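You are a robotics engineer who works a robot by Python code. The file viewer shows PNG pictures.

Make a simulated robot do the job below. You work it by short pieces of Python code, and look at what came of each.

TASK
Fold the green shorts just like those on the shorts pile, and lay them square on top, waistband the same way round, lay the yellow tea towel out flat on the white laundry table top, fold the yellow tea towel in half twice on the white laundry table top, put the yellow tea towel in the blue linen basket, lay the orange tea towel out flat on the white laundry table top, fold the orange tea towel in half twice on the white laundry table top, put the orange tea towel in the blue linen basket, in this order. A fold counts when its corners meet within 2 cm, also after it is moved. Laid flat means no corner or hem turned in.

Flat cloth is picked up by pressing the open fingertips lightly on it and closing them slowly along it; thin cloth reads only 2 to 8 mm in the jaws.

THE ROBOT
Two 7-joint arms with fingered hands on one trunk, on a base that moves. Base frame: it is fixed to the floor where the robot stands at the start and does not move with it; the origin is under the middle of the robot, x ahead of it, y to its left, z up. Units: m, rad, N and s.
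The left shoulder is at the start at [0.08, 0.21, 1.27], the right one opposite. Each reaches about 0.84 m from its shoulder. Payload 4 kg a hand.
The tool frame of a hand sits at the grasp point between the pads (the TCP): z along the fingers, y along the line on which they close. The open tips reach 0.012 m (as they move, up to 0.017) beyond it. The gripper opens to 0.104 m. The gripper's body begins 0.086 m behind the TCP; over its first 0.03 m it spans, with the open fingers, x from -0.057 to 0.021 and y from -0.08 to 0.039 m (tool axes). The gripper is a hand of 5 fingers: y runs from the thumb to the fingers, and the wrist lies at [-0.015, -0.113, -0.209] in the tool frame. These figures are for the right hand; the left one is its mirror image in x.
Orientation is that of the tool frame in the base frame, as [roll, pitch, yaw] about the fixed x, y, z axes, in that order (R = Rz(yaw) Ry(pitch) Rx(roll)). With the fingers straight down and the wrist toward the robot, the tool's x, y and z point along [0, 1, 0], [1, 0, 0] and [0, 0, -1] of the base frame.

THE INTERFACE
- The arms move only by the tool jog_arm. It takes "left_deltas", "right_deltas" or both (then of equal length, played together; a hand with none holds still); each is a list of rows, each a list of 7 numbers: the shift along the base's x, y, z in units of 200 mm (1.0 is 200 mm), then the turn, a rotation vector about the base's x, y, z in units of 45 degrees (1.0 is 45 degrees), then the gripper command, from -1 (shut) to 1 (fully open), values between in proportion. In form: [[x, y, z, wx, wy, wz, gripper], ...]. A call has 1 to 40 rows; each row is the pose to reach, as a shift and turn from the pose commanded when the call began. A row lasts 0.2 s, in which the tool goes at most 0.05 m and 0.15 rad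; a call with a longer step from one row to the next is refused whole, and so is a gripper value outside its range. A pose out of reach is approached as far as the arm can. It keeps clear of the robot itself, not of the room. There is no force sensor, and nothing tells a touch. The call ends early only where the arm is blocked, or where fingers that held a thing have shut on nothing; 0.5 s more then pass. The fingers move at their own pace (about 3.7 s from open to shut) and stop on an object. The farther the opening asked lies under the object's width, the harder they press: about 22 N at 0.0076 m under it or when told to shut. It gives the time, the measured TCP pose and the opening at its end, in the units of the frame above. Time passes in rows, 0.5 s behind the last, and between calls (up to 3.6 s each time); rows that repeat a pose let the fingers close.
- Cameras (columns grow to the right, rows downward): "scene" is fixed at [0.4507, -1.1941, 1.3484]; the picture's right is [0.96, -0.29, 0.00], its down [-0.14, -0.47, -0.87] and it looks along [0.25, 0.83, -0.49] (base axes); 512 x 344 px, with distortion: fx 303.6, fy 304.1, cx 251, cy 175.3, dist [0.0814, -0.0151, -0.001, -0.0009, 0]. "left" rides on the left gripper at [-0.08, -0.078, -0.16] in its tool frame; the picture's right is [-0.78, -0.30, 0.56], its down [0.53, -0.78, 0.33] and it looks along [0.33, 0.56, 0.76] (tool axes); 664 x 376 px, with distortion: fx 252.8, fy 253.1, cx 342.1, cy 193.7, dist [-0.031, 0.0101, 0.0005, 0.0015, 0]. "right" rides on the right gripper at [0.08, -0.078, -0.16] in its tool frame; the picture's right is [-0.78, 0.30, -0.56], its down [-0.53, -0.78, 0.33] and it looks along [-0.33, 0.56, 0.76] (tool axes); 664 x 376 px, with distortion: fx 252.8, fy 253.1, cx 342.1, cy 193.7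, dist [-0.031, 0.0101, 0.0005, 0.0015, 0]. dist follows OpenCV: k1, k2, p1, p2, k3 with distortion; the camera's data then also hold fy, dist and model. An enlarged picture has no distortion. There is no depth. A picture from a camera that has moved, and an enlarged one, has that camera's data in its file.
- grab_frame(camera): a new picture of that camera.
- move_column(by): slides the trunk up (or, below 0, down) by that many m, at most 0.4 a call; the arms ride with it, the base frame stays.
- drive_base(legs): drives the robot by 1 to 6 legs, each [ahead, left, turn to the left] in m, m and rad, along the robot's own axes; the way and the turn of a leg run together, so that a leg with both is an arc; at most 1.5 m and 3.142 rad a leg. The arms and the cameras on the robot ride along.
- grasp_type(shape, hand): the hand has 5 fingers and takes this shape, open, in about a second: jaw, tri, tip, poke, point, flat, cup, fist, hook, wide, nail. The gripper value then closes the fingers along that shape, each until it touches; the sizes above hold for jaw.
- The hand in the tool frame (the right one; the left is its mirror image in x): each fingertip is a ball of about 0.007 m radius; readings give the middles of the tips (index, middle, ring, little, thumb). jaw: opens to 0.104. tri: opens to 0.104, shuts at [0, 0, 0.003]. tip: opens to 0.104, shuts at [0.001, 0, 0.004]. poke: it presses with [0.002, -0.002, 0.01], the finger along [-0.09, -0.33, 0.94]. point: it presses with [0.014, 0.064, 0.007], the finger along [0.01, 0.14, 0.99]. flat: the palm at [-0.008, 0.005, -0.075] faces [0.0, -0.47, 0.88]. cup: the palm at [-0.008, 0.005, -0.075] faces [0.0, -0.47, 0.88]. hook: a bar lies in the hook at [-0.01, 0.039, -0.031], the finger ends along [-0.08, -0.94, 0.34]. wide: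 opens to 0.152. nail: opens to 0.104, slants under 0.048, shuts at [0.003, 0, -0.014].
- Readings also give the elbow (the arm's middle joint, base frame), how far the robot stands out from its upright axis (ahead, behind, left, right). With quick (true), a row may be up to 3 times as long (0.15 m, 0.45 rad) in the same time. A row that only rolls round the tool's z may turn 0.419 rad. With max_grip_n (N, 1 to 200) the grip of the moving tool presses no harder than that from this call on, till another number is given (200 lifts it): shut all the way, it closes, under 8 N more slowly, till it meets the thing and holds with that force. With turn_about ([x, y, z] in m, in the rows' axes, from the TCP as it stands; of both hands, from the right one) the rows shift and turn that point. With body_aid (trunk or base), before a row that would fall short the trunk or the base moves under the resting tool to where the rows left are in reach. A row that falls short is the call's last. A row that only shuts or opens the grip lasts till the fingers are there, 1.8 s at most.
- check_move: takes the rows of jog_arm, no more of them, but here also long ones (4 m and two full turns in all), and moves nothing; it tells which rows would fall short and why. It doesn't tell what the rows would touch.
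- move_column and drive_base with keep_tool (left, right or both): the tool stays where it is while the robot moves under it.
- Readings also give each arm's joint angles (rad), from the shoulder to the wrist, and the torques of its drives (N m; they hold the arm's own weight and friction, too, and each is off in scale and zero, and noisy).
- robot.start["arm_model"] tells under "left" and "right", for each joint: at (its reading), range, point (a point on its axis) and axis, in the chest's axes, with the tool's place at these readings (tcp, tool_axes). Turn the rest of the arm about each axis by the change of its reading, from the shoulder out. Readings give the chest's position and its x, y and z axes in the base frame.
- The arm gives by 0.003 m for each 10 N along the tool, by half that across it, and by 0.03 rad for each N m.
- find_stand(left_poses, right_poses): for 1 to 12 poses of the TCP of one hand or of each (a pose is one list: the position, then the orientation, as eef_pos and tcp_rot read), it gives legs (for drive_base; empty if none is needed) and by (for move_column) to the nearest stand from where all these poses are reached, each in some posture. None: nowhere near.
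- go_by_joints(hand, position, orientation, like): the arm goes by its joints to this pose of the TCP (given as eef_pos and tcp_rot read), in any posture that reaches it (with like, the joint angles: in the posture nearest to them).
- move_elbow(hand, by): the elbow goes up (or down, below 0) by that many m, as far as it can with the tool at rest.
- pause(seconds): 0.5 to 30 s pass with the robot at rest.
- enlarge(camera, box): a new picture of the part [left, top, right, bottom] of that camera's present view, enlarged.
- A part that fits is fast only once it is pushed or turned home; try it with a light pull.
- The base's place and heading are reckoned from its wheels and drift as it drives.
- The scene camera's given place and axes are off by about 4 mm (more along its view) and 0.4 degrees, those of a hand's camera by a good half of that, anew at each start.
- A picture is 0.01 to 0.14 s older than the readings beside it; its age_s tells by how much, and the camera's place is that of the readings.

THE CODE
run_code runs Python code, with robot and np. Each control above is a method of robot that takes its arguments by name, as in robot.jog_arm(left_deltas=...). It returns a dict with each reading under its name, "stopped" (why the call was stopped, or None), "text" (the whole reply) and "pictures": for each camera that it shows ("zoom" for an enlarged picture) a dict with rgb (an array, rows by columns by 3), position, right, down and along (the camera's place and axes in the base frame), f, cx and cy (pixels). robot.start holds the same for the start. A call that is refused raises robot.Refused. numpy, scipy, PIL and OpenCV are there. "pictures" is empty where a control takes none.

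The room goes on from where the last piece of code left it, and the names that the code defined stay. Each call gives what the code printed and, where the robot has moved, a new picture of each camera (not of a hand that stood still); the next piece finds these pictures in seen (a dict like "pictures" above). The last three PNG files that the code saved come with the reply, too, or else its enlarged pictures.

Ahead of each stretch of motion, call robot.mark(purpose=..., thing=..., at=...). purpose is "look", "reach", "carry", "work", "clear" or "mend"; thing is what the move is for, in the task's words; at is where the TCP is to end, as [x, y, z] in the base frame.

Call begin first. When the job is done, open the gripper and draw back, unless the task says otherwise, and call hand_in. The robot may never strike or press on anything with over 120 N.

Request:
begin()

```text
The code runs in /workdir/runs/start0.
time: 0.0
left_eef_pos: [0.4571, 0.1577, 1.0974]
left_tcp_rot: [-3.14, -0.002, 1.571]
left_opening: 0.1037
left_shape: jaw
left_fingertips: [[-0.0059, 0.0575, 0.0028], [0.011, 0.0594, 0.0037], [0.028, 0.06, 0.0001], [0.0435, 0.0566, -0.0195], [-0.0004, -0.0593, 0.0021]]
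left_joint angles: [-1.026, 1.121, 1.094, 2.089, -0.867, -1.717, -0.695]
left_joint torques: [0.57, 10.04, -3.96, 1.1, 0.51, 0.6, 0.04]
left_elbow: [0.203, -0.027, 1.132]
right_eef_pos: [0.3636, -0.2267, 1.0345]
right_tcp_rot: [-3.14, 0.0, 1.569]
right_opening: 0.1037
right_shape: jaw
right_fingertips: [[0.0056, 0.0575, 0.0031], [-0.0114, 0.0599, 0.0038], [-0.0275, 0.0592, 0.0005], [-0.0434, 0.0573, -0.0191], [-0.0001, -0.0587, 0.0023]]
right_joint angles: [1.36, 0.677, -1.356, 2.426, 0.557, -1.782, 0.525]
right_joint torques: [-0.06, 5.25, 2.15, 2.85, -0.43, 0.81, -0.03]
right_elbow: [0.099, -0.395, 1.034]
trunk travel left (down, up): [-0.645, 0.195]
robot x, y, heading: [0.0022, 0.004, -0.0]
stands out: [0.53, 0.27, 0.3, 0.47]
chest position: [0.0024, -0.0013, 1.2704]
chest axes: [[1.0, 0.0, -0.0019], [0.0, 1.0, 0.001], [0.0019, -0.001, 1.0]]
at 0 s; pictures: scene, right, left
```

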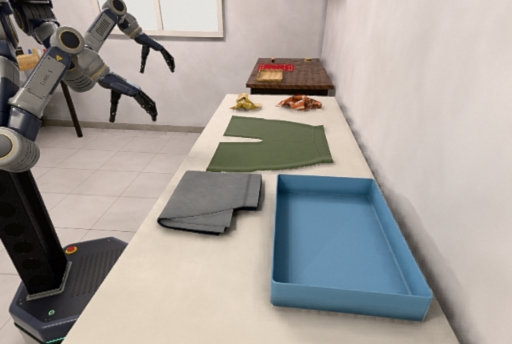

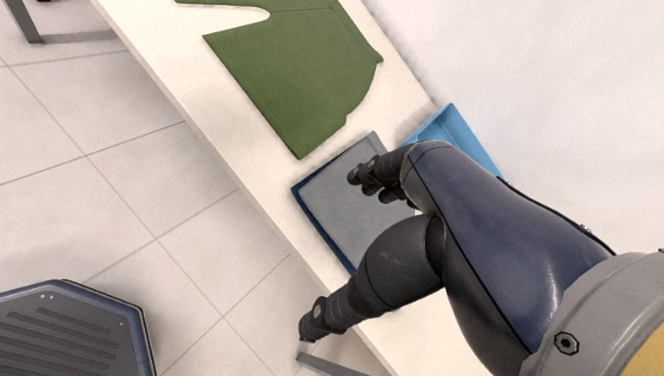

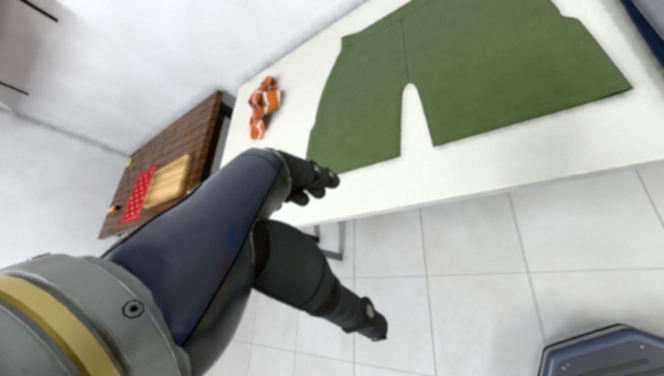

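```python
import json
print({k:(v if k not in('pictures','text','arm_model') else '...') for k,v in robot.start.items()})
for c,p in robot.start['pictures'].items():
    print(c,{k:v for k,v in p.items() if k!='rgb'})
print(robot.start['arm_model'])
r1=robot.enlarge(camera='scene',box=[145,155,285,249])
r2=robot.enlarge(camera='scene',box=[195,85,345,186])
r3=robot.enlarge(camera='scene',box=[220,78,335,130])
for r in (r1,r2,r3): print({k:v for k,v in r['pictures']['zoom'].items() if k!='rgb'}, r['pictures']['zoom']['rgb'].shape)
```

```text
{'stopped': None, 'text': '...', 'time': 0.0, 'left_eef_pos': [0.4571, 0.1577, 1.0974], 'left_tcp_rot': [-3.14, -0.002, 1.571], 'left_opening': 0.1037, 'left_shape': 'jaw', 'left_fingertips': [[-0.0059, 0.0575, 0.0028], [0.011, 0.0594, 0.0037], [0.028, 0.06, 0.0001], [0.0435, 0.0566, -0.0195], [-0.0004, -0.0593, 0.0021]], 'left_joint angles': [-1.026, 1.121, 1.094, 2.089, -0.867, -1.717, -0.695], 'left_joint torques': [0.57, 10.04, -3.96, 1.1, 0.51, 0.6, 0.04], 'left_elbow': [0.203, -0.027, 1.132], 'right_eef_pos': [0.3636, -0.2267, 1.0345], 'right_tcp_rot': [-3.14, 0.0, 1.569], 'right_opening': 0.1037, 'right_shape': 'jaw', 'right_fingertips': [[0.0056, 0.0575, 0.0031], [-0.0114, 0.0599, 0.0038], [-0.0275, 0.0592, 0.0005], [-0.0434, 0.0573, -0.0191], [-0.0001, -0.0587, 0.0023]], 'right_joint angles': [1.36, 0.677, -1.356, 2.426, 0.557, -1.782, 0.525], 'right_joint torques': [-0.06, 5.25, 2.15, 2.85, -0.43, 0.81, -0.03], 'right_elbow': [0.099, -0.395, 1.034], 'trunk travel left (down, up)': [-0.645, 0.195], 'robot x, y, heading': [0.0022, 0.004, -0.0], 'stands out': [0.53, 0.27, 0.3, 0.47], 'chest position': [0.0024, -0.0013, 1.2704], 'chest axes': [[1.0, 0.0, -0.0019], [0.0, 1.0, 0.001], [0.0019, -0.001, 1.0]], 'pictures': '...', 'arm_model':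 '...'}
scene {'position': array([ 0.4507, -1.1941,  1.3484]), 'right': array([ 0.9579, -0.2872,  0.    ]), 'down': array([-0.1408, -0.4696, -0.8716]), 'along': array([ 0.2503,  0.8349, -0.4903]), 'f': 303.6, 'cx': 251.0, 'cy': 175.3, 'fy': 304.1, 'dist': array([ 0.0814, -0.0151, -0.001 , -0.0009,  0.    ]), 'model': 'radial', 'age_s': 0.051}
right {'position': array([ 0.2861, -0.1457,  1.1947]), 'right': array([ 0.296 , -0.7767,  0.556 ]), 'down': array([-0.7784, -0.5335, -0.3308]), 'along': array([ 0.5536, -0.3349, -0.7625]), 'f': 252.8, 'cx': 342.1, 'cy': 193.7, 'fy': 253.1, 'dist': array([-0.031 ,  0.0101,  0.0005,  0.0015,  0.    ]), 'model': 'radial', 'age_s': 0.026}
left {'position': array([0.3796, 0.0772, 1.257 ]), 'right': array([-0.2958, -0.776 , -0.557 ]), 'down': array([-0.7781,  0.534 , -0.3306]), 'along': array([ 0.5541,  0.3356, -0.7619]), 'f': 252.8, 'cx': 342.1, 'cy': 193.7, 'fy': 253.1, 'dist': array([-0.031 ,  0.0101,  0.0005,  0.0015,  0.    ]), 'model': 'radial', 'age_s': 0.05}
{'left': {'at': [-1.02625, 1.1212, 1.09485, 2.08951, -0.86813, -1.71723, -0.69516], 'range': [[-1.8675, 1.8675], [-1.15192, 2.16421], [-2.56563, 2.56563], [0.03491, 2.56563], [-2.86234, 2.86234], [-2.00713, 2.00713], [-3.00197, 3.00197]], 'point': [[0.0775, 0.2114, 0.07], [0.0776, 0.2113, 0.0], [0.1197, 0.1419, -0.0389], [0.2006, -0.0257, -0.1381], [0.2336, 0.0457, -0.0796], [0.3392, 0.1751, 0.0375], [0.3814, 0.1751, -0.0183]], 'axis': [[-0.0019, 0.001, 1.0], [-0.8554, -0.518, -0.0011], [-0.4673, 0.7708, 0.433], [-0.1932, -0.567, 0.8008], [-0.5176, -0.6344, -0.5741], [0.5112, -0.7673, 0.3871], [-0.6033, 0.0004, 0.7975]], 'slides': [False, False, False, False, False, False, False], 'tcp': [0.453, 0.16, -0.1715], 'tool_axes': [[-0.0005, 1.0, -0.0009], [1.0, 0.0005, 0.0018], [0.0018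, -0.0009, -1.0]]}, 'right': {'at': [1.35996, 0.67649, -1.35664, 2.42548, 0.55624, -1.78128, 0.52569], 'range': [[-1.8675, 1.8675], [-1.15192, 2.16421], [-2.56563, 2.56563], [0.03491, 2.56563], [-2.86234, 2.86234], [-2.00713, 2.00713], [-3.00197, 3.00197]], 'point': [[0.0775, -0.2086, 0.0705], [0.0776, -0.2087, 0.0005], [0.0895, -0.2639, -0.0696], [0.0976, -0.3935, -0.2359], [0.1337, -0.339, -0.1628], [0.2459, -0.2389, -0.0249], [0.2881, -0.2391, -0.0807]], 'axis': [[0.0019, -0.001, -1.0], [-0.9779, -0.2092, -0.0016], [0.1325, -0.6131, -0.7788], [-0.0496, -0.7889, 0.6125], [0.55, 0.4904, 0.6761], [0.3981, -0.8655, 0.3039], [0.603, -0.0027, -0.7977]], 'slides': [False, False, False, False, False, False, False], 'tcp': [0.3597, -0.2245, -0.234], 'tool_axes': [[0.0025, 1.0, -0.0015], [1.0, -0.0025, 0.0015], [0.0015, -0.0015, -1.0]]}}
{'position': array([ 0.4507, -1.1941,  1.3484]), 'right': array([ 0.9579, -0.2872,  0.    ]), 'down': array([-0.1408, -0.4696, -0.8716]), 'along': array([ 0.2503,  0.8349, -0.4903]), 'f': 1119.7, 'cx': 386.7, 'cy': 75.0, 'age_s': 0.051} (346, 512, 3)
{'position': array([ 0.4507, -1.1941,  1.3484]), 'right': array([ 0.9579, -0.2872,  0.    ]), 'down': array([-0.1408, -0.4696, -0.8716]), 'along': array([ 0.2503,  0.8349, -0.4903]), 'f': 1041.8, 'cx': 191.5, 'cy': 307.7, 'age_s': 0.051} (346, 512, 3)
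{'position': array([ 0.4507, -1.1941,  1.3484]), 'right': array([ 0.9579, -0.2872,  0.    ]), 'down': array([-0.1408, -0.4696, -0.8716]), 'along': array([ 0.2503,  0.8349, -0.4903]), 'f': 1360.7, 'cx': 138.2, 'cy': 488.8, 'age_s': 0.051} (346, 512, 3)
at 0 s; pictures: 002_zoom.png, 003_zoom.png, 004_zoom.png
```

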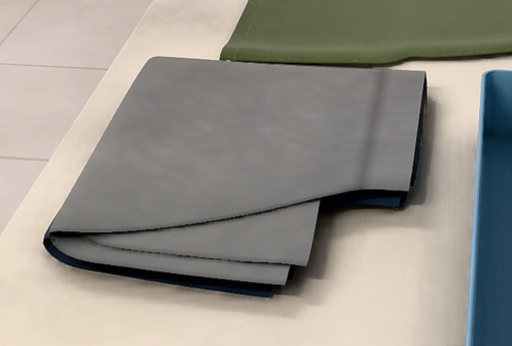

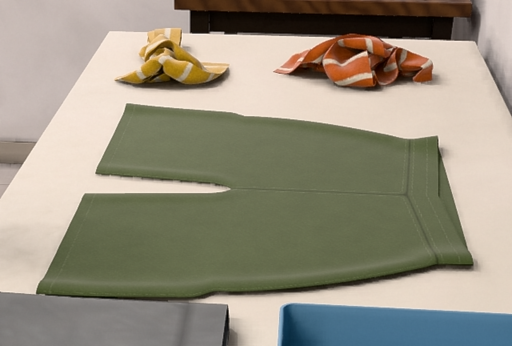

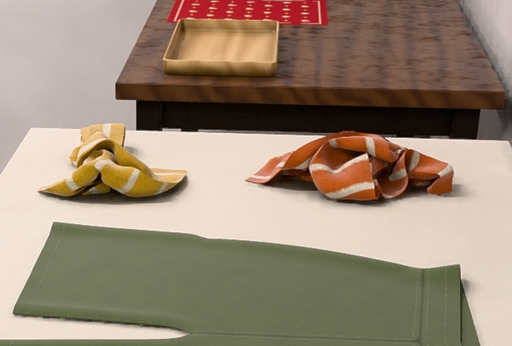

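```python
import cv2, os
from PIL import Image, ImageDraw
from scipy.spatial.transform import Rotation as Rot
np.set_printoptions(precision=4,suppress=True,linewidth=160)
def Kof(p): return np.array([[p['f'],0,p['cx']],[0,p.get('fy',p['f']),p['cy']],[0,0,1.]])
def Dof(p): return np.array(p['dist'],float) if 'dist' in p and p['dist'] is not None else np.zeros(5)
def Rof(p): return np.array([p['right'],p['down'],p['along']],float)
def ray(p,uv):
    x=cv2.undistortPointsIter(np.array([[uv]],float),Kof(p),Dof(p),None,None,(3,50,1e-9))[0,0]
    d=Rof(p).T@np.array([x[0],x[1],1.]); return np.array(p['position'],float),d/np.linalg.norm(d)
def onz(p,uv,z):
    o,d=ray(p,uv); return o+d*(z-o[2])/d[2]
def proj(p,X):
    X=np.atleast_2d(np.array(X,float)); c=(X-np.array(p['position']))@Rof(p).T
    x=c[:,0]/c[:,2]; y=c[:,1]/c[:,2]; k=Dof(p); r2=x*x+y*y
    g=1+k[0]*r2+k[1]*r2**2+k[4]*r2**3
    xd=x*g+2*k[2]*x*y+k[3]*(r2+2*x*x); yd=y*g+k[2]*(r2+2*y*y)+2*k[3]*x*y
    K=Kof(p); uv=np.stack([K[0,0]*xd+K[0,2],K[1,1]*yd+K[1,2]],1)
    uv[(c[:,2]<0.01)|(r2>4)]=-1e4
    return uv
def tri(*obs):
    A=np.zeros((3,3));b=np.zeros(3);rs=[]
    for p,uv in obs:
        o,d=ray(p,uv);M=np.eye(3)-np.outer(d,d);A+=M;b+=M@o;rs.append((o,M))
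    X=np.linalg.solve(A,b); return X,[round(float(np.linalg.norm(M@(X-o))),4) for o,M in rs]
def ortho(p,xr,yr,z,res=0.001,name=None,grid=0.05,marks=()):
    # top view: up = +x, left = +y
    xs=np.arange(xr[1],xr[0],-res); ys=np.arange(yr[1],yr[0],-res)
    X,Y=np.meshgrid(xs,ys,indexing='ij')
    uv=proj(p,np.stack([X.ravel(),Y.ravel(),np.full(X.size,z)],1)).astype(np.float32)
    im=cv2.remap(np.ascontiguousarray(p['rgb']),uv[:,0].reshape(X.shape),uv[:,1].reshape(X.shape),cv2.INTER_CUBIC)
    raw=im.copy()
    if grid:
        ov=im.copy()
        for x in np.arange(np.ceil(xr[0]/grid)*grid,xr[1],grid):
            r=int(round((xr[1]-x)/res)); cv2.line(ov,(0,r),(im.shape[1],r),(0,255,255),1)
        for y in np.arange(np.ceil(yr[0]/grid)*grid,yr[1],grid):
            c=int(round((yr[1]-y)/res)); cv2.line(ov,(c,0),(c,im.shape[0]),(0,255,255),1)
        im=cv2.addWeighted(im,0.7,ov,0.3,0)
        for x in np.arange(np.ceil(xr[0]/grid)*grid,xr[1],grid):
            r=int(round((xr[1]-x)/res)); cv2.putText(im,'%.2f'%x,(2,r-2),0,0.4,(255,0,0),1)
        for y in np.arange(np.ceil(yr[0]/grid)*grid,yr[1],grid):
            c=int(round((yr[1]-y)/res)); cv2.putText(im,'%.2f'%y,(c+2,12),0,0.38,(255,0,0),1)
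    for m in marks:
        cv2.circle(im,(int(round((yr[1]-m[1])/res)),int(round((xr[1]-m[0])/res))),4,(255,0,255),1)
    if name: Image.fromarray(im).save(name)
    return im
def up(p,name,box=None,s=2):
    im=p['rgb']
    if box: im=im[box[1]:box[3],box[0]:box[2]]
    Image.fromarray(np.ascontiguousarray(im)).resize((im.shape[1]*s,im.shape[0]*s),Image.BICUBIC).save(name)
P0=robot.start['pictures']
Z1,Z2,Z3=[r['pictures']['zoom'] for r in (r1,r2,r3)]
print(tri((Z2,(37,293)),(P0['right'],(299,159)),(P0['left'],(633,88))))
print(tri((Z2,(84,194)),(P0['right'],(202,36)),(P0['left'],(434,146))))
print(tri((Z2,(231,189)),(P0['right'],(270,14)),(P0['left'],(411,82))))
print(tri((Z2,(95,173)),(P0['left'],(400,156))))
print(tri((Z2,(472,264)),(P0['right'],(383,59))))
r4=robot.enlarge(camera='scene',box=[150,185,245,249])
r5=robot.enlarge(camera='right',box=[280,115,430,280])
r6=robot.enlarge(camera='scene',box=[205,163,285,217])
```

```text
(array([ 0.5718, -0.205 ,  0.8124]), [0.0025, 0.0017, 0.0037])
(array([0.6766, 0.0524, 0.8094]), [0.0016, 0.0011, 0.0023])
(array([0.8636, 0.0098, 0.8093]), [0.0035, 0.0009, 0.0043])
(array([0.7044, 0.1192, 0.8089]), [0.0029, 0.0029])
(array([ 1.0572, -0.2788,  0.8173]), [0.0033, 0.0033])
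at 0 s; pictures: 005_zoom.png, 006_zoom.png, 007_zoom.png
```

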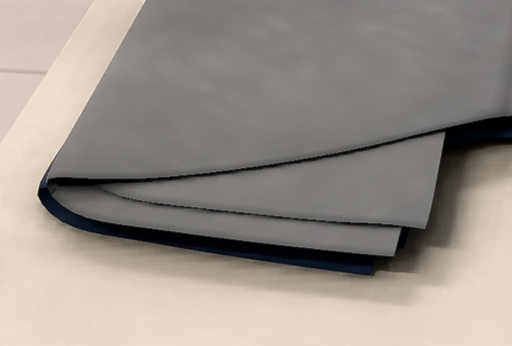

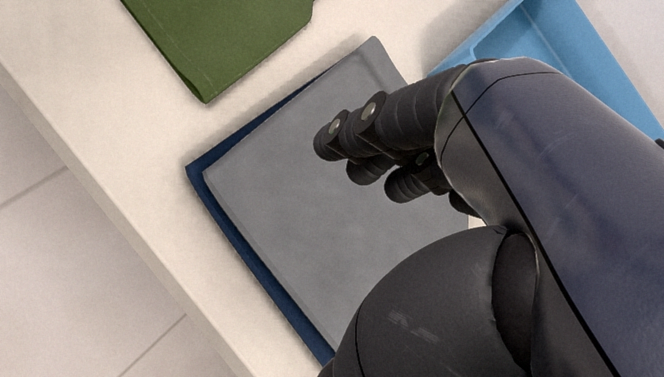

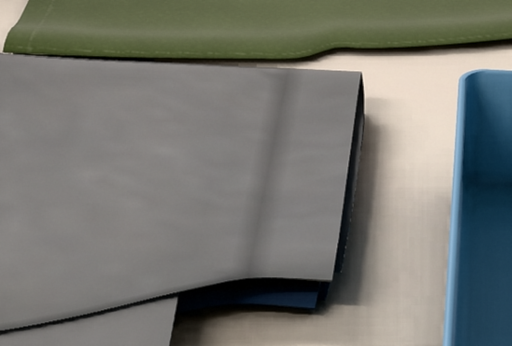

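```python
ZT=0.805
ortho(P0['scene'],(0.35,1.35),(-1.0,1.0),0.808,res=0.0015,name='a.png',grid=0.1)
ortho(P0['left'],(0.45,1.3),(-0.5,0.9),0.808,res=0.0012,name='b.png',grid=0.1)
ortho(P0['right'],(0.35,1.3),(-0.8,0.3),0.808,res=0.001,name='c.png',grid=0.1)
```

```text
at 0 s; pictures: a.png, b.png, c.png
```

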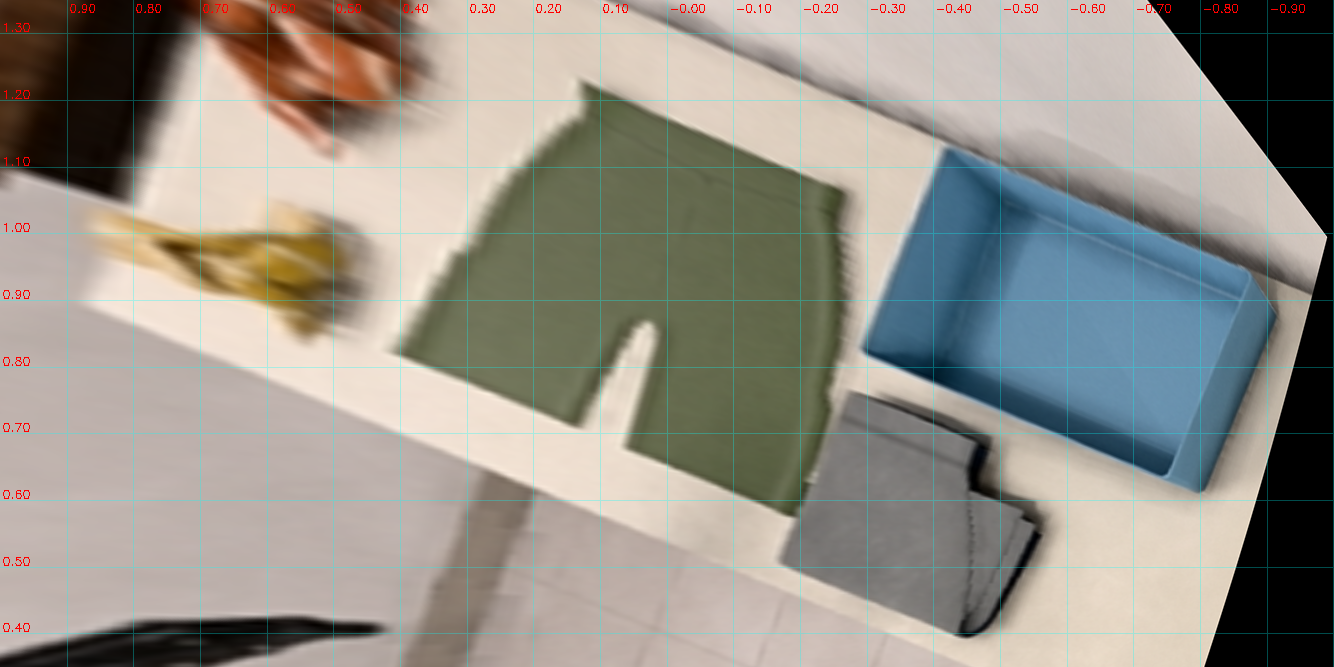

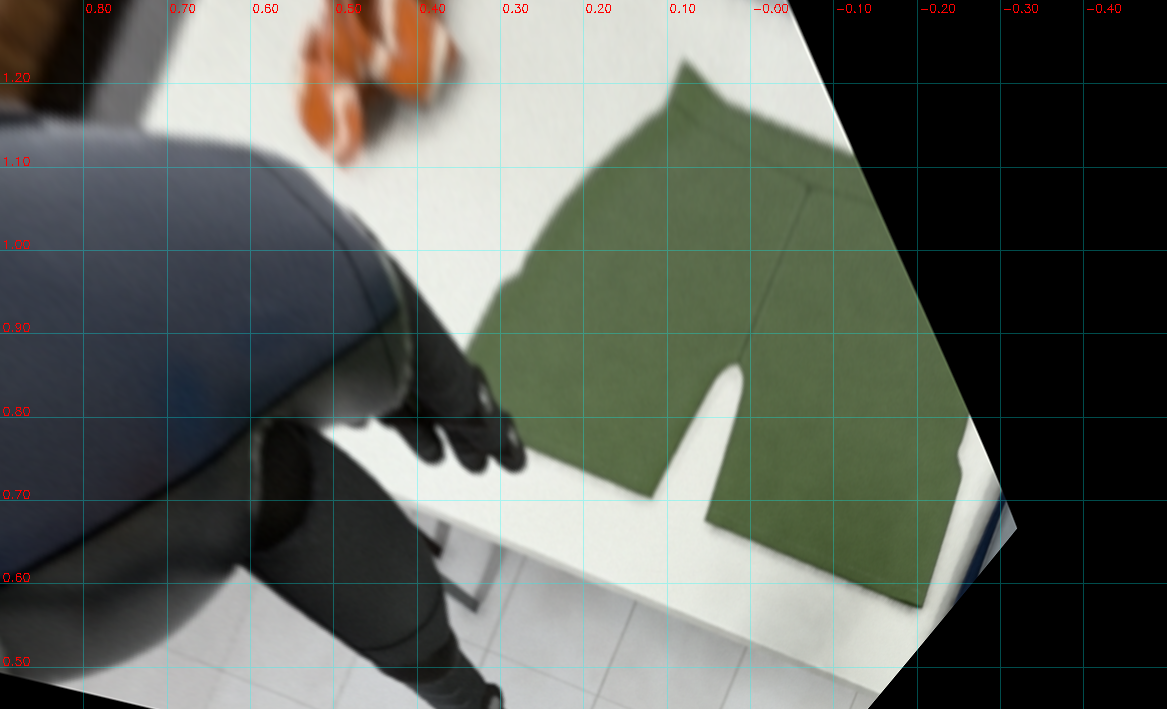

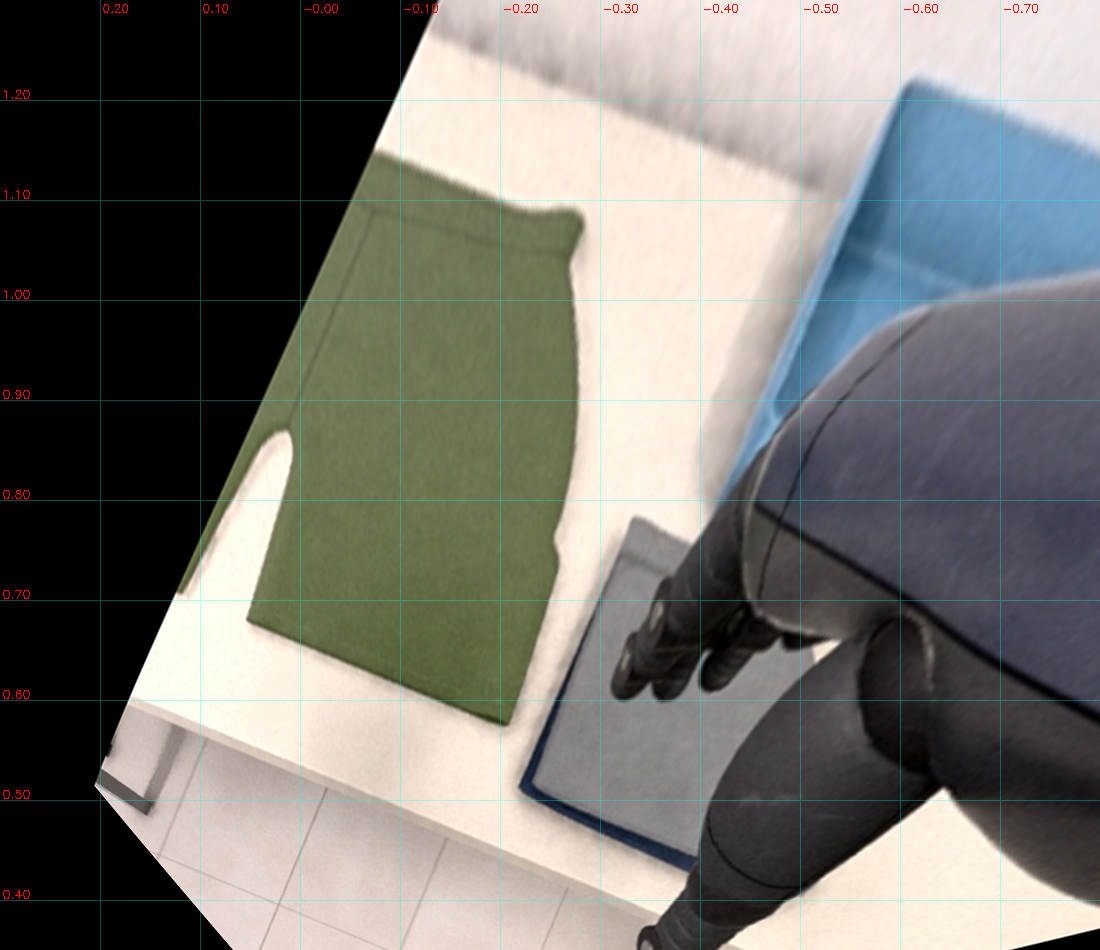

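```python
# table front edge
for nm,p,pts in (('scene',P0['scene'],[(64,343),(140,225),(225,95)]),('left',P0['left'],[(310,221),(500,188),(660,160)]),('right',P0['right'],[(95,2),(200,130),(385,365)])):
    Q=np.array([onz(p,q,ZT) for q in pts]); d=Q[-1]-Q[0]; print(nm,Q[:,:2].round(3).tolist(),np.degrees(np.arctan2(d[0],d[1])))
a=robot.enlarge(camera='scene',box=[0,0,200,344])
b=robot.enlarge(camera='right',box=[150,0,420,190])
c=robot.enlarge(camera='left',box=[290,0,664,200])
ZR=b['pictures']['zoom'];ZL=c['pictures']['zoom']
```

```text
scene [[0.229, -0.762], [0.349, -0.451], [0.878, 0.845]] 21.98862505274493
left [[0.695, 0.383], [0.537, 0.01], [0.469, -0.154]] -157.11234087080538
right [[0.602, 0.17], [0.515, -0.05], [0.317, -0.509]] -157.27414790695488
at 0 s; pictures: 008_zoom.png, 009_zoom.png, 010_zoom.png
```

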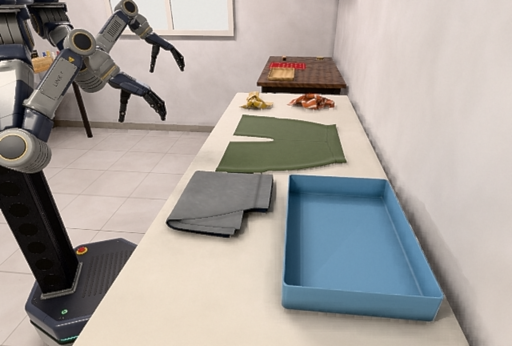

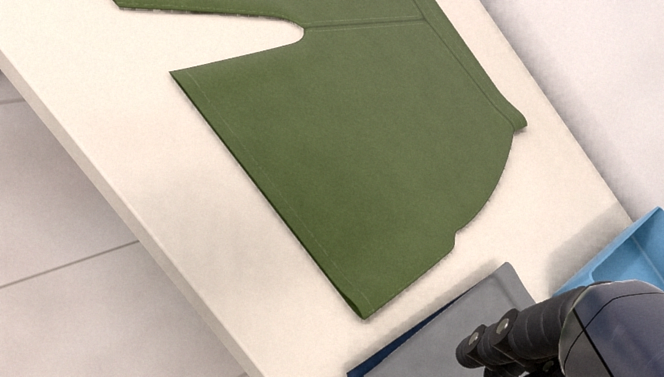

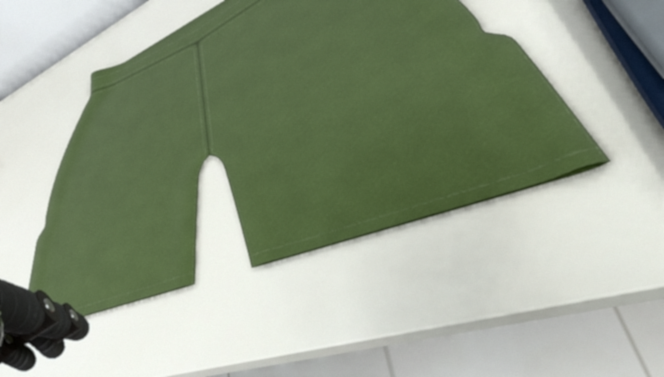

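```python
TH=np.radians(-22.5)
RT=Rot.from_euler('z',TH).as_matrix()   # table -> base
OT=np.zeros(3)
def T2B(X): return np.array(X,float)@RT.T+OT
def B2T(X): return (np.array(X,float)-OT)@RT
def tcam(p,fix=True):
    q=dict(p); q['position']=B2T(p['position'])
    for k in('right','down','along'): q[k]=np.array(p[k])@RT
    return q
S0=tcam(P0['scene']);L0=tcam(P0['left']);R0=tcam(P0['right'])
ortho(S0,(0.4,1.3),(-0.9,1.3),0.808,res=0.0016,name='a.png',grid=0.1)
ortho(tcam(ZL),(0.45,1.2),(-0.1,0.8),0.81,res=0.001,name='b.png')
ortho(tcam(Z1),(0.45,0.9),(-0.42,0.08),0.84,res=0.0006,name='c.png')
ZP=r5['pictures']['zoom']
print('pile waist corner +v',tri((tcam(Z1),(426,71)),(tcam(ZP),(374,36))))
print('pile fold corner +v',tri((tcam(Z1),(151,58)),(tcam(ZP),(203,172))))
print('shorts hem R',tri((tcam(Z2),(37,293)),(tcam(ZR),(365,319)),(tcam(ZL),(608,160))))
print('shorts hem R in',tri((tcam(Z2),(84,194)),(tcam(ZR),(170,71)),(tcam(ZL),(252,265))))
print('shorts hem L in',tri((tcam(Z2),(95,173)),(tcam(ZR),(119,7)),(tcam(ZL),(195,283))))
print('shorts crotch',tri((tcam(Z2),(231,189)),(tcam(ZR),(303,31)),(tcam(ZL),(211,155))))
print('shorts waist L',tri((tcam(Z2),(437,136)),(tcam(ZL),(92,73))))
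print('shorts waist R',tri((tcam(Z2),(472,262)),(tcam(ZR),(526,123))))
print('shorts seam top',tri((tcam(Z2),(408,195)),(tcam(ZR),(425,18)),(tcam(ZL),(198,42))))
print('hem L',onz(tcam(Z3),(53,222),0.815))
```

```text
pile waist corner +v (array([ 0.8166, -0.0102,  0.8339]), [0.0005, 0.0005])
pile fold corner +v (array([ 0.5519, -0.0167,  0.8359]), [0.002, 0.002])
shorts hem R (array([0.6073, 0.0283, 0.8123]), [0.0027, 0.0027, 0.0036])
shorts hem R in (array([0.6055, 0.3085, 0.8098]), [0.0005, 0.0016, 0.0021])
shorts hem L in (array([0.6056, 0.3776, 0.8093]), [0.0032, 0.0011, 0.0037])
shorts crotch (array([0.7942, 0.3428, 0.8076]), [0.0036, 0.0015, 0.0042])
shorts waist L (array([1.0803, 0.5335, 0.8229]), [0.0031, 0.0031])
shorts waist R (array([1.0823, 0.1459, 0.8184]), [0.0014, 0.0014])
shorts seam top (array([1.0256, 0.3442, 0.81  ]), [0.002, 0.0038, 0.0057])
hem L [0.6057 0.6665 0.815 ]
at 0 s; pictures: a.png, b.png, c.png
```

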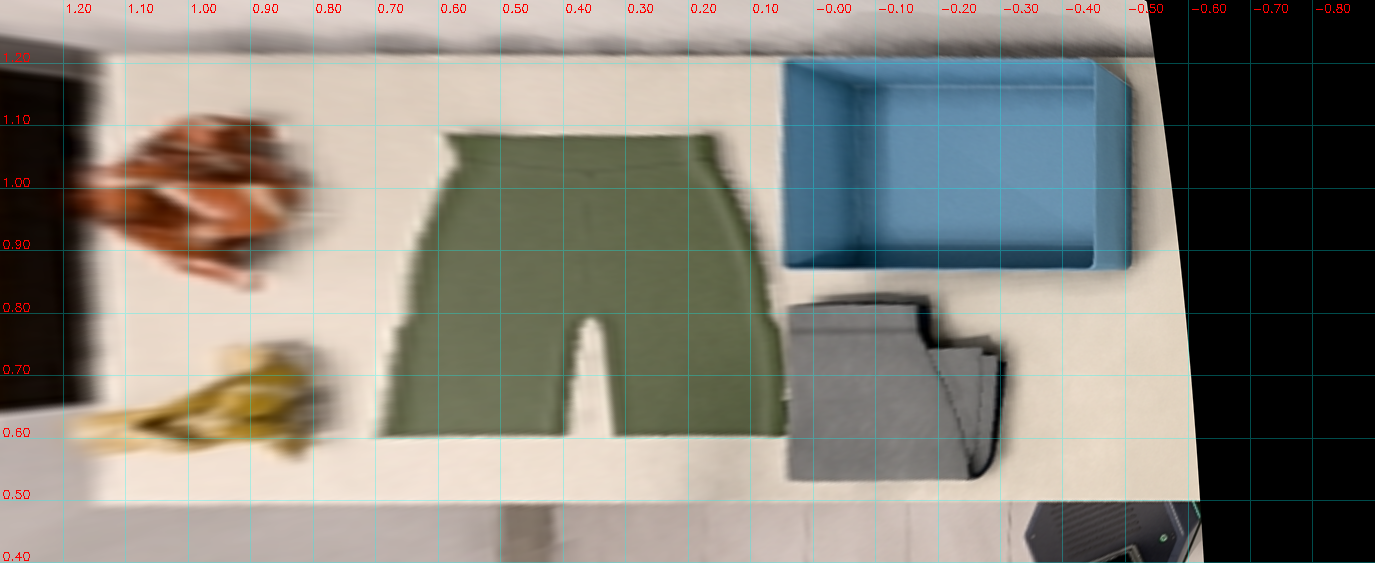

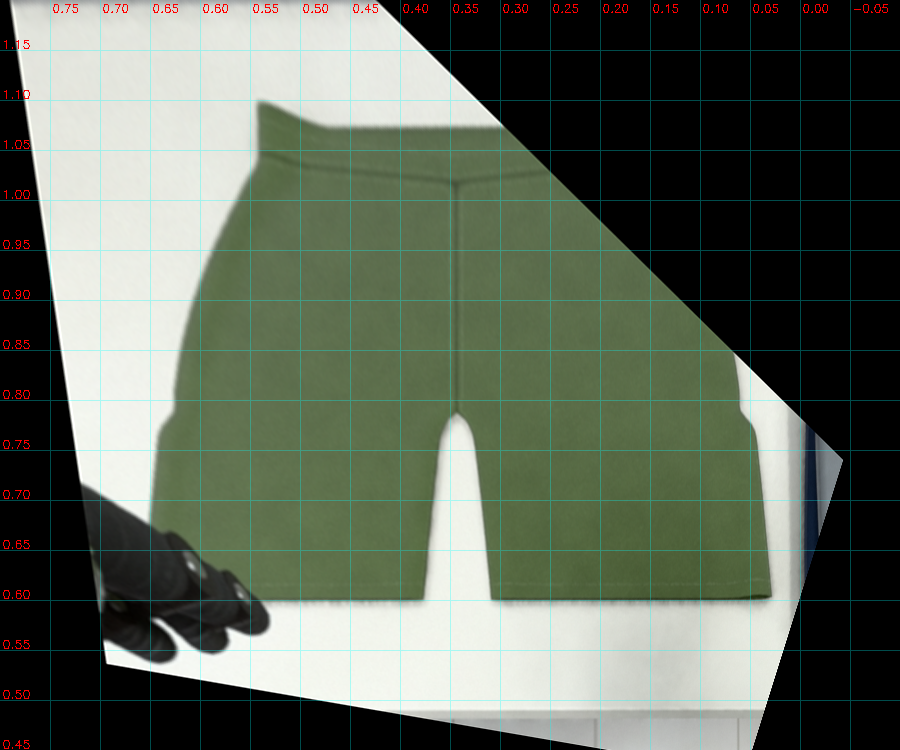

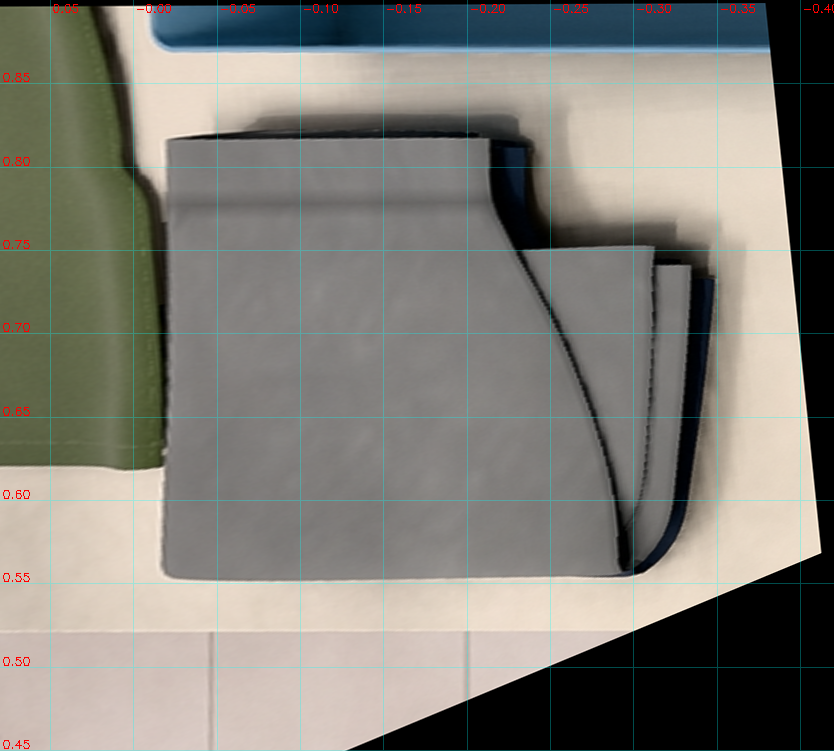

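```python
from scipy.optimize import least_squares
AM=robot.start['arm_model']
def fk(h,q):
    m=AM[h]; R=np.eye(3); t=np.zeros(3); pts=[]
    for i in range(7):
        p=np.array(m['point'][i]); a=np.array(m['axis'][i]); a=a/np.linalg.norm(a)
        pts.append(R@p+t)
        Ri=Rot.from_rotvec(a*(q[i]-m['at'][i])).as_matrix()
        t=R@(p-Ri@p)+t; R=R@Ri
    return R@np.array(m['tcp'])+t, R@np.array(m['tool_axes']).T, np.array(pts)
for h in AM:
    p,R,pts=fk(h,AM[h]['at']); print(h,np.linalg.norm(pts[3]-pts[1]),np.linalg.norm(pts[5]-pts[3]),R.T@(pts[5]-p))
# column and base
for z in (0.15,0.2,0.25,0.3):
    print(z,[onz(P0['scene'],q,z)[:2].round(3).tolist() for q in [(28,297),(58,291),(70,263),(113,237),(127,243),(10,310)]],[onz(P0['right'],q,z)[:2].round(3).tolist() for q in [(66,280),(138,305),(150,360)]],[onz(P0['left'],q,z)[:2].round(3).tolist() for q in [(545,347),(620,323)]])
a=robot.enlarge(camera='scene',box=[0,170,140,344])
b=robot.enlarge(camera='scene',box=[0,0,190,128])
c=robot.enlarge(camera='left',box=[260,150,400,280])
```

```text
left 0.30061538550114164 0.30060931455961243 [ 0.015  -0.1134 -0.2092]
right 0.30072578871789496 0.30069095430358395 [-0.015  -0.1135 -0.2092]
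0.15 [[-0.241, 0.051], [-0.123, 0.046], [-0.108, 0.225], [0.081, 0.375], [0.16, 0.296], [-0.291, -0.002]] [[0.25, 0.099], [0.255, -0.094], [0.139, -0.211]] [[0.249, 0.102], [0.25, -0.104]]
0.2 [[-0.212, -0.001], [-0.099, -0.006], [-0.085, 0.165], [0.096, 0.309], [0.172, 0.234], [-0.26, -0.051]] [[0.252, 0.087], [0.257, -0.097], [0.146, -0.207]] [[0.255, 0.101], [0.256, -0.096]]
0.25 [[-0.183, -0.053], [-0.075, -0.058], [-0.062, 0.106], [0.112, 0.244], [0.184, 0.172], [-0.229, -0.101]] [[0.254, 0.075], [0.258, -0.099], [0.153, -0.204]] [[0.261, 0.1], [0.262, -0.088]]
0.3 [[-0.154, -0.105], [-0.051, -0.109], [-0.038, 0.047], [0.127, 0.178], [0.196, 0.11], [-0.198, -0.151]] [[0.256, 0.064], [0.26, -0.102], [0.16, -0.201]] [[0.267, 0.098], [0.268, -0.08]]
at 0 s; pictures: 011_zoom.png, 012_zoom.png, 013_zoom.png
```

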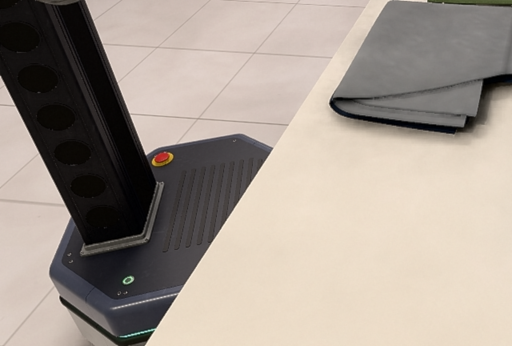

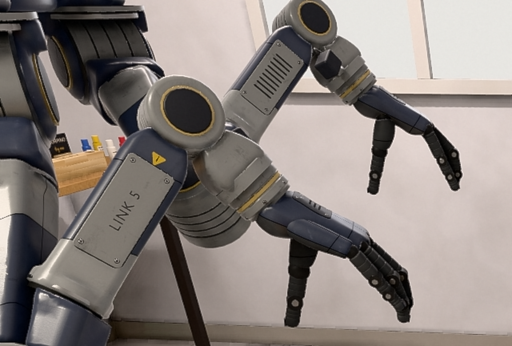

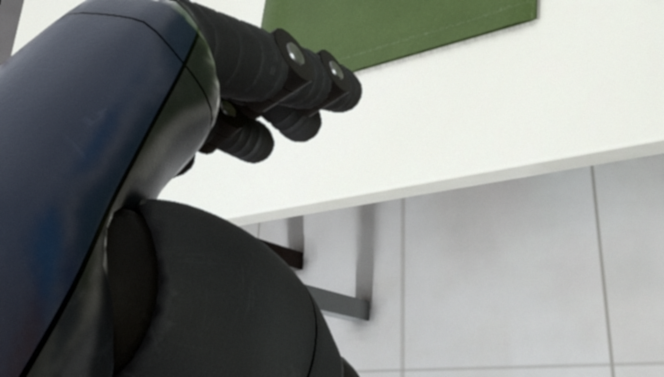

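```python
def axes0(h):
    m=AM[h]; R=np.eye(3); out=[]
    for i in range(7):
        a=np.array(m['axis'][i]); a/=np.linalg.norm(a); out.append(R@a)
        R=R@Rot.from_rotvec(a*(0-m['at'][i])).as_matrix()
    return np.array(out)
for h in AM:
    p,R,pts=fk(h,np.zeros(7)); print(h,p,'\n',R,'\n',pts,'\n',axes0(h))
print(B2T(onz(P0['right'],(300,357),0.0)),B2T(onz(P0['right'],(360,375),0.0)))
ZLL=c['pictures']['zoom']
print(B2T(onz(ZLL,(365,320),0)),B2T(onz(ZLL,(300,268),0)))
```

```text
left [ 0.044   0.1955 -0.8353] 
 [[-0.0001  0.7997 -0.6004]
 [ 1.     -0.0005 -0.0009]
 [-0.001  -0.6004 -0.7997]] 
 [[ 0.0775  0.2114  0.07  ]
 [ 0.0776  0.2113  0.    ]
 [ 0.0779  0.2112 -0.09  ]
 [ 0.0583  0.211  -0.3   ]
 [ 0.0785  0.211  -0.3959]
 [ 0.0788  0.2107 -0.5999]
 [ 0.079   0.2107 -0.6699]] 
 [[-0.0019  0.001   1.    ]
 [-0.     -1.      0.001 ]
 [-0.0018  0.001   1.    ]
 [ 0.0001 -1.      0.001 ]
 [-0.0018  0.001   1.    ]
 [ 0.0001 -1.      0.001 ]
 [-0.0019  0.001   1.    ]]
right [ 0.0441 -0.1944 -0.8351] 
 [[ 0.0001  0.7998 -0.6003]
 [ 1.     -0.0006 -0.0006]
 [-0.0008 -0.6003 -0.7998]] 
 [[ 0.0775 -0.2086  0.0705]
 [ 0.0777 -0.2087  0.0005]
 [ 0.0778 -0.2088 -0.0895]
 [ 0.0583 -0.209  -0.2996]
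 [ 0.0786 -0.2091 -0.3956]
 [ 0.0789 -0.2092 -0.5996]
 [ 0.0791 -0.2093 -0.6695]] 
 [[ 0.0019 -0.001  -1.    ]
 [-0.0001 -1.      0.001 ]
 [ 0.0021 -0.001  -1.    ]
 [-0.0001 -1.      0.0009]
 [ 0.002  -0.0009 -1.    ]
 [-0.0002 -1.      0.0009]
 [ 0.0019 -0.0008 -1.    ]]
[ 0.5506 -0.5948  0.    ] [ 0.7004 -0.9108  0.    ]
[0.5261 1.0722 0.    ] [0.649  1.2506 0.    ]
at 0 s; pictures: none, as the robot has not moved
```

```python
def Rz(a): c,s=np.cos(a),np.sin(a); return np.array([[c,-s,0],[s,c,0],[0,0,1.]])
def Ry(a): c,s=np.cos(a),np.sin(a); return np.array([[c,0,s],[0,1,0],[-s,0,c]])
def Rx(a): c,s=np.cos(a),np.sin(a); return np.array([[1,0,0],[0,c,-s],[0,s,c]])
RD=np.array([[0,1,0],[1,0,0],[0,0,-1.]])
RT0=np.array([[0,.8,-.6],[1,0,0],[0,-.6,-.8]])
LIM=np.array(AM['left']['range'])
SG={'left':1,'right':-1}
def HR(h,yaw,tilt=0,lean=0):
    # yaw: direction thumb->fingers; tilt>0: tips point toward the finger side; lean>0: wrist toward the index side
    return Rz(np.radians(yaw))@RD@Rx(-np.radians(tilt))@Ry(np.radians(lean)*SG[h])
def wrap(a): return (a+np.pi)%(2*np.pi)-np.pi
def zyz(M):
    b=np.arccos(np.clip(M[2,2],-1,1)); a=np.arctan2(M[1,2],M[0,2]); c=np.arctan2(M[2,1],-M[2,0])
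    return [(a,b,c),(wrap(a+np.pi),-b,wrap(c+np.pi))]
def iks(h,p,R,n=36):
    # p,R in the chest frame -> list of (margin,q,elbow,wrist)
    s=SG[h]; S=np.array([0.0776,0.21*s,0]); W=p+R@np.array([0.015*s,-0.1134,-0.2092]); d=W-S; D=np.linalg.norm(d); L=0.30066
    if D>2*L-1e-4: return []
    q3=2*np.arccos(D/2/L)
    e0=np.array([-.02,0,-.3]); f0=np.array([.02,0,-.3])
    q3=q3-2*np.arctan2(.02,.3)
    w0=e0+Ry(-q3)@f0
    a0=w0/np.linalg.norm(w0); b0=e0-a0*(e0@a0); r=np.linalg.norm(b0); b0/=r; F0=np.stack([a0,b0,np.cross(a0,b0)],1)
    a=d/D; b1=np.array([0,0,-1.])+a*a[2]; b1/=np.linalg.norm(b1); b2=np.cross(a,b1); out=[]
    for sw in np.linspace(-np.pi,np.pi,n,endpoint=False):
        b=b1*np.cos(sw)+b2*np.sin(sw); Ru=np.stack([a,b,np.cross(a,b)],1)@F0.T
        Rw=(Ru@Ry(-q3)).T@R@RT0.T
        for A in zyz(Ru):
            for B in zyz(Rw):
                q=np.array([s*A[0],-A[1],s*A[2],q3,s*B[0],-B[1],s*B[2]])
                m=min((q-LIM[:,0]).min(),(LIM[:,1]-q).min())
                if m>0: out.append((m,q,S+Ru@e0,W))
    return out
for h in AM:
    p,R,pts=fk(h,AM[h]['at']); so=iks(h,p,R,720); b=min(so,key=lambda x:np.abs(x[1]-AM[h]['at']).max()); print(b[1],AM[h]['at'])
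def tochest(st,p,R):
    Rb=Rz(np.radians(st[2])); return Rb.T@(np.array(p)-np.array([st[0],st[1],st[3]])),Rb.T@R
def segd(a,b,c,d):
    t=np.linspace(0,1,9)[:,None]; A=a+(b-a)*t; C=c+(d-c)*t
    return np.linalg.norm(A[:,None]-C[None],axis=2).min()
def best(h,st,p,R):
    pc,Rc=tochest(st,p,R); so=[x for x in iks(h,pc,Rc) if x[1][5]<0 and x[2][2]+st[3]>0.92 and (x[2][0]>0.17 or x[2][1]*SG[h]>0.22)]
    if not so: return None
    return max(so,key=lambda x:min(x[0],0.5)+0.3*x[2][1]*SG[h])+(pc,Rc)
def pair(st,L,Rr):
    a=best('left',st,*L); b=best('right',st,*Rr)
    if a is None or b is None: return (None if a is None else round(a[0],2),None if b is None else round(b[0],2),None)
    def ch(h,x): return [np.array([0.0776,0.21*SG[h],0]),x[2],x[3],x[4]+x[5]@np.array([0,0,-0.07]),x[4]]
    A=ch('left',a);B=ch('right',b)
    return round(a[0],2),round(b[0],2),round(min(segd(A[i],A[i+1],B[j],B[j+1]) for i in range(4) for j in range(4)),3)
def foldpose(s,lean=20):
    a=np.pi*s
    return (([0.63,0.345+0.29*np.cos(a),0.82+0.24*np.sin(a)],HR('left',-90,-25*s)),([1.05,0.345+0.175*np.cos(a),0.82+0.14*np.sin(a)],HR('right',90,25*s,lean)))
for hd in (0,15,30):
  for v in (0.5,0.4,0.3,0.2,0.1):
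    st=(0.39,v,hd,1.25)
    print(st,[pair(st,*foldpose(s)) for s in (0,.25,.5,.75,1)])
```

```text
[-1.021   1.1233  1.094   2.0899 -0.8676 -1.7209 -0.6995] [-1.02625, 1.1212, 1.09485, 2.08951, -0.86813, -1.71723, -0.69516]
[ 1.3496  0.6825 -1.3538  2.4261  0.5569 -1.7856  0.5354] [1.35996, 0.67649, -1.35664, 2.42548, 0.55624, -1.78128, 0.52569]
(0.39, 0.5, 0, 1.25) [(np.float64(0.55), np.float64(0.31), np.float64(0.412)), (np.float64(0.22), np.float64(0.64), np.float64(0.34)), (np.float64(0.52), np.float64(0.63), np.float64(0.154)), (np.float64(0.58), None, None), (None, None, None)]
(0.39, 0.4, 0, 1.25) [(np.float64(0.47), None, None), (np.float64(0.18), np.float64(0.55), np.float64(0.393)), (np.float64(0.49), np.float64(0.5), np.float64(0.224)), (np.float64(0.69), np.float64(0.46), np.float64(0.07)), (None, None, None)]
(0.39, 0.3, 0, 1.25) [(np.float64(0.35), None, None), (np.float64(0.22), np.float64(0.09), np.float64(0.381)), (np.float64(0.26), np.float64(0.56), np.float64(0.29)), (np.float64(0.65), np.float64(0.62), np.float64(0.14)), (np.float64(0.7), None, None)]
(0.39, 0.2, 0, 1.25) [(np.float64(0.24), None, None), (np.float64(0.12), None, None), (np.float64(0.17), np.float64(0.44), np.float64(0.338)), (np.float64(0.57), np.float64(0.51), np.float64(0.21)), (np.float64(0.61), None, None)]
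(0.39, 0.1, 0, 1.25) [(np.float64(0.29), None, None), (np.float64(0.13), None, None), (np.float64(0.26), None, None), (np.float64(0.31), np.float64(0.41), np.float64(0.26)), (np.float64(0.58), None, None)]
(0.39, 0.5, 15, 1.25) [(np.float64(0.51), np.float64(0.79), np.float64(0.412)), (np.float64(0.42), np.float64(0.77), np.float64(0.314)), (np.float64(0.52), np.float64(0.68), np.float64(0.125)), (np.float64(0.19), np.float64(0.46), np.float64(0.022)), (None, None, None)]
(0.39, 0.4, 15, 1.25) [(np.float64(0.5), np.float64(0.59), np.float64(0.412)), (np.float64(0.37), np.float64(0.84), np.float64(0.391)), (np.float64(0.52), np.float64(0.59), np.float64(0.193)), (np.float64(0.71), np.float64(0.51), np.float64(0.062)), (None, None, None)]
(0.39, 0.3, 15, 1.25) [(np.float64(0.48), None, None), (np.float64(0.47), np.float64(0.74), np.float64(0.405)), (np.float64(0.46), np.float64(0.7), np.float64(0.268)), (np.float64(0.68), np.float64(0.56), np.float64(0.124)), (np.float64(0.67), np.float64(0.44), np.float64(0.09))]
(0.39, 0.2, 15, 1.25) [(np.float64(0.52), None, None), (np.float64(0.46), np.float64(0.27), np.float64(0.405)), (np.float64(0.37), np.float64(0.79), np.float64(0.346)), (np.float64(0.66), np.float64(0.63), np.float64(0.195)), (np.float64(0.57), np.float64(0.59), np.float64(0.141))]
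(0.39, 0.1, 15, 1.25) [(np.float64(0.51), None, None), (np.float64(0.42), None, None), (np.float64(0.43), np.float64(0.59), np.float64(0.372)), (np.float64(0.51), np.float64(0.7), np.float64(0.269)), (np.float64(0.59), np.float64(0.56), np.float64(0.205))]
(0.39, 0.5, 30, 1.25) [(np.float64(0.65), np.float64(0.59), np.float64(0.412)), (np.float64(0.63), np.float64(0.61), np.float64(0.269)), (np.float64(0.52), np.float64(0.5), np.float64(0.061)), (None, np.float64(0.45), None), (None, None, None)]
(0.39, 0.4, 30, 1.25) [(np.float64(0.53), np.float64(0.76), np.float64(0.412)), (np.float64(0.59), np.float64(0.67), np.float64(0.35)), (np.float64(0.52), np.float64(0.52), np.float64(0.141)), (np.float64(0.52), np.float64(0.49), np.float64(0.023)), (None, np.float64(0.22), None)]
(0.39, 0.3, 30, 1.25) [(np.float64(0.63), np.float64(0.69), np.float64(0.412)), (np.float64(0.67), np.float64(0.83), np.float64(0.405)), (np.float64(0.52), np.float64(0.55), np.float64(0.221)), (np.float64(0.59), np.float64(0.51), np.float64(0.071)), (np.float64(0.47), np.float64(0.54), np.float64(0.081))]
(0.39, 0.2, 30, 1.25) [(np.float64(0.6), None, None), (np.float64(0.6), np.float64(0.81), np.float64(0.405)), (np.float64(0.52), np.float64(0.8), np.float64(0.306)), (np.float64(0.67), np.float64(0.65), np.float64(0.148)), (np.float64(0.55), np.float64(0.55), np.float64(0.137))]
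(0.39, 0.1, 30, 1.25) [(np.float64(0.48), None, None), (np.float64(0.53), np.float64(0.22), np.float64(0.405)), (np.float64(0.52), np.float64(0.8), np.float64(0.386)), (np.float64(0.65), np.float64(0.59), np.float64(0.232)), (np.float64(0.52), np.float64(0.52), np.float64(0.202))]
at 0 s; pictures: none, as the robot has not moved
```

```python
ST={'last':robot.start}
CMD={}
def pose_of(r,h): return np.array(r[h+'_eef_pos'],float),Rot.from_euler('xyz',r[h+'_tcp_rot']).as_matrix()
def sync(r,hands=('left','right')):
    ST['last']=r
    for h in hands:
        if h+'_eef_pos' in r: CMD[h]=list(pose_of(r,h))+[CMD[h][2] if h in CMD else 0.104]
sync(robot.start)
def hrdec(h,R):
    return None
def show(r=None):
    r=r or ST['last']
    print('t',r.get('time'),'stopped',r.get('stopped'),'base',B2T([*r['robot x, y, heading'][:2],0])[:2],round(np.degrees(r['robot x, y, heading'][2]-TH),2),'chest z',r['chest position'][2])
    for h in('left','right'):
        if h+'_eef_pos' not in r: continue
        p,R=pose_of(r,h); e=(p-CMD[h][0])@RT
        print(h,'T',B2T(p),'err mm',(e*1000).round(1),'rot err',round(np.degrees(Rot.from_matrix(R@CMD[h][1].T).magnitude()),1),'open',r[h+'_opening'],'q',r[h+'_joint angles'],'elbow',B2T(r[h+'_elbow']))
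def drive_to(u,v,hd,keep=None):
    x,y,th=ST['last']['robot x, y, heading']; g=T2B([u,v,0]); d=Rz(th).T@(g-np.array([x,y,0])); dt=wrap(np.radians(hd)+TH-th)
    if abs(dt)>1e-3:
        A=np.array([[np.sin(dt),-(1-np.cos(dt))],[1-np.cos(dt),np.sin(dt)]])/dt; d=np.linalg.solve(A,d[:2])
    kw={'keep_tool':keep} if keep else {}
    r=robot.drive_base(legs=[[float(d[0]),float(d[1]),float(dt)]],**kw); sync(r); show(r); return r
for lean in (0,10,15,20):
    st=(0.39,0.39,22.5,1.27); print(lean,[pair(st,*foldpose(s,lean)) for s in (0,.3)],[pair((0.39,0.14,22.5,1.27),*foldpose(s,lean)) for s in (.7,1)])
robot.mark(purpose='reach',thing='green shorts',at=T2B([0.63,0.64,0.82]).tolist())
r=drive_to(0.39,0.39,22.5)
print(r['text'])
```

```text
0 [(np.float64(0.55), None, None), (np.float64(0.47), np.float64(0.6), np.float64(0.345))] [(np.float64(0.61), np.float64(0.57), np.float64(0.241)), (np.float64(0.59), None, None)]
10 [(np.float64(0.55), np.float64(0.46), np.float64(0.42)), (np.float64(0.47), np.float64(0.72), np.float64(0.348))] [(np.float64(0.61), np.float64(0.66), np.float64(0.249)), (np.float64(0.59), np.float64(0.41), np.float64(0.179))]
15 [(np.float64(0.55), np.float64(0.59), np.float64(0.418)), (np.float64(0.47), np.float64(0.8), np.float64(0.348))] [(np.float64(0.61), np.float64(0.5), np.float64(0.252)), (np.float64(0.59), np.float64(0.56), np.float64(0.176))]
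20 [(np.float64(0.55), np.float64(0.7), np.float64(0.412)), (np.float64(0.47), np.float64(0.82), np.float64(0.348))] [(np.float64(0.61), np.float64(0.55), np.float64(0.253)), (np.float64(0.59), np.float64(0.65), np.float64(0.179))]
t 3.2 stopped None base [0.3975 0.3928] 22.39 chest z 1.2704
left T [0.7611 0.7154 1.097 ] err mm [0. 0. 0.] rot err 0.0 open 0.1037 q [-1.028, 1.122, 1.093, 2.093, -0.873, -1.721, -0.696] elbow [0.5957 0.4459 1.132 ]
right T [0.8213 0.3245 1.0344] err mm [0. 0. 0.] rot err 0.0 open 0.1037 q [1.363, 0.675, -1.356, 2.429, 0.559, -1.784, 0.525] elbow [0.6401 0.067  1.034 ]
time: 3.2
left_eef_pos: [0.9769, 0.3697, 1.097]
left_tcp_rot: [-3.136, 0.0, 1.571]
left_opening: 0.1037
left_shape: jaw
left_fingertips: [[-0.0059, 0.0575, 0.0028], [0.011, 0.0594, 0.0037], [0.028, 0.06, 0.0001], [0.0435, 0.0566, -0.0195], [-0.0004, -0.0593, 0.0021]]
left_joint angles: [-1.028, 1.122, 1.093, 2.093, -0.873, -1.721, -0.696]
left_joint torques: [0.15, 10.0, -3.96, 1.43, 0.55, 0.53, 0.03]
left_elbow: [0.721, 0.184, 1.132]
right_eef_pos: [0.883, -0.0145, 1.0344]
right_tcp_rot: [-3.136, 0.0, 1.567]
right_opening: 0.1037
right_shape: jaw
right_fingertips: [[0.0056, 0.0575, 0.0031], [-0.0114, 0.0599, 0.0038], [-0.0275, 0.0592, 0.0005], [-0.0434, 0.0573, -0.0191], [-0.0001, -0.0587, 0.0023]]
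right_joint angles: [1.363, 0.675, -1.356, 2.429, 0.559, -1.784, 0.525]
right_joint torques: [0.02, 5.06, 2.13, 2.88, -0.45, 0.76, 0.0]
right_elbow: [0.617, -0.183, 1.034]
trunk travel left (down, up): [-0.646, 0.194]
robot x, y, heading: [0.5176, 0.2108, -0.002]
stands out: [0.54, 0.27, 0.3, 0.47]
chest position: [0.5237, 0.2115, 1.2704]
chest axes: [[1.0, -0.0009, -0.0042], [0.0009, 1.0, -0.0003], [0.0042, 0.0003, 1.0]]
at 3 s; pictures: scene, right, left
```

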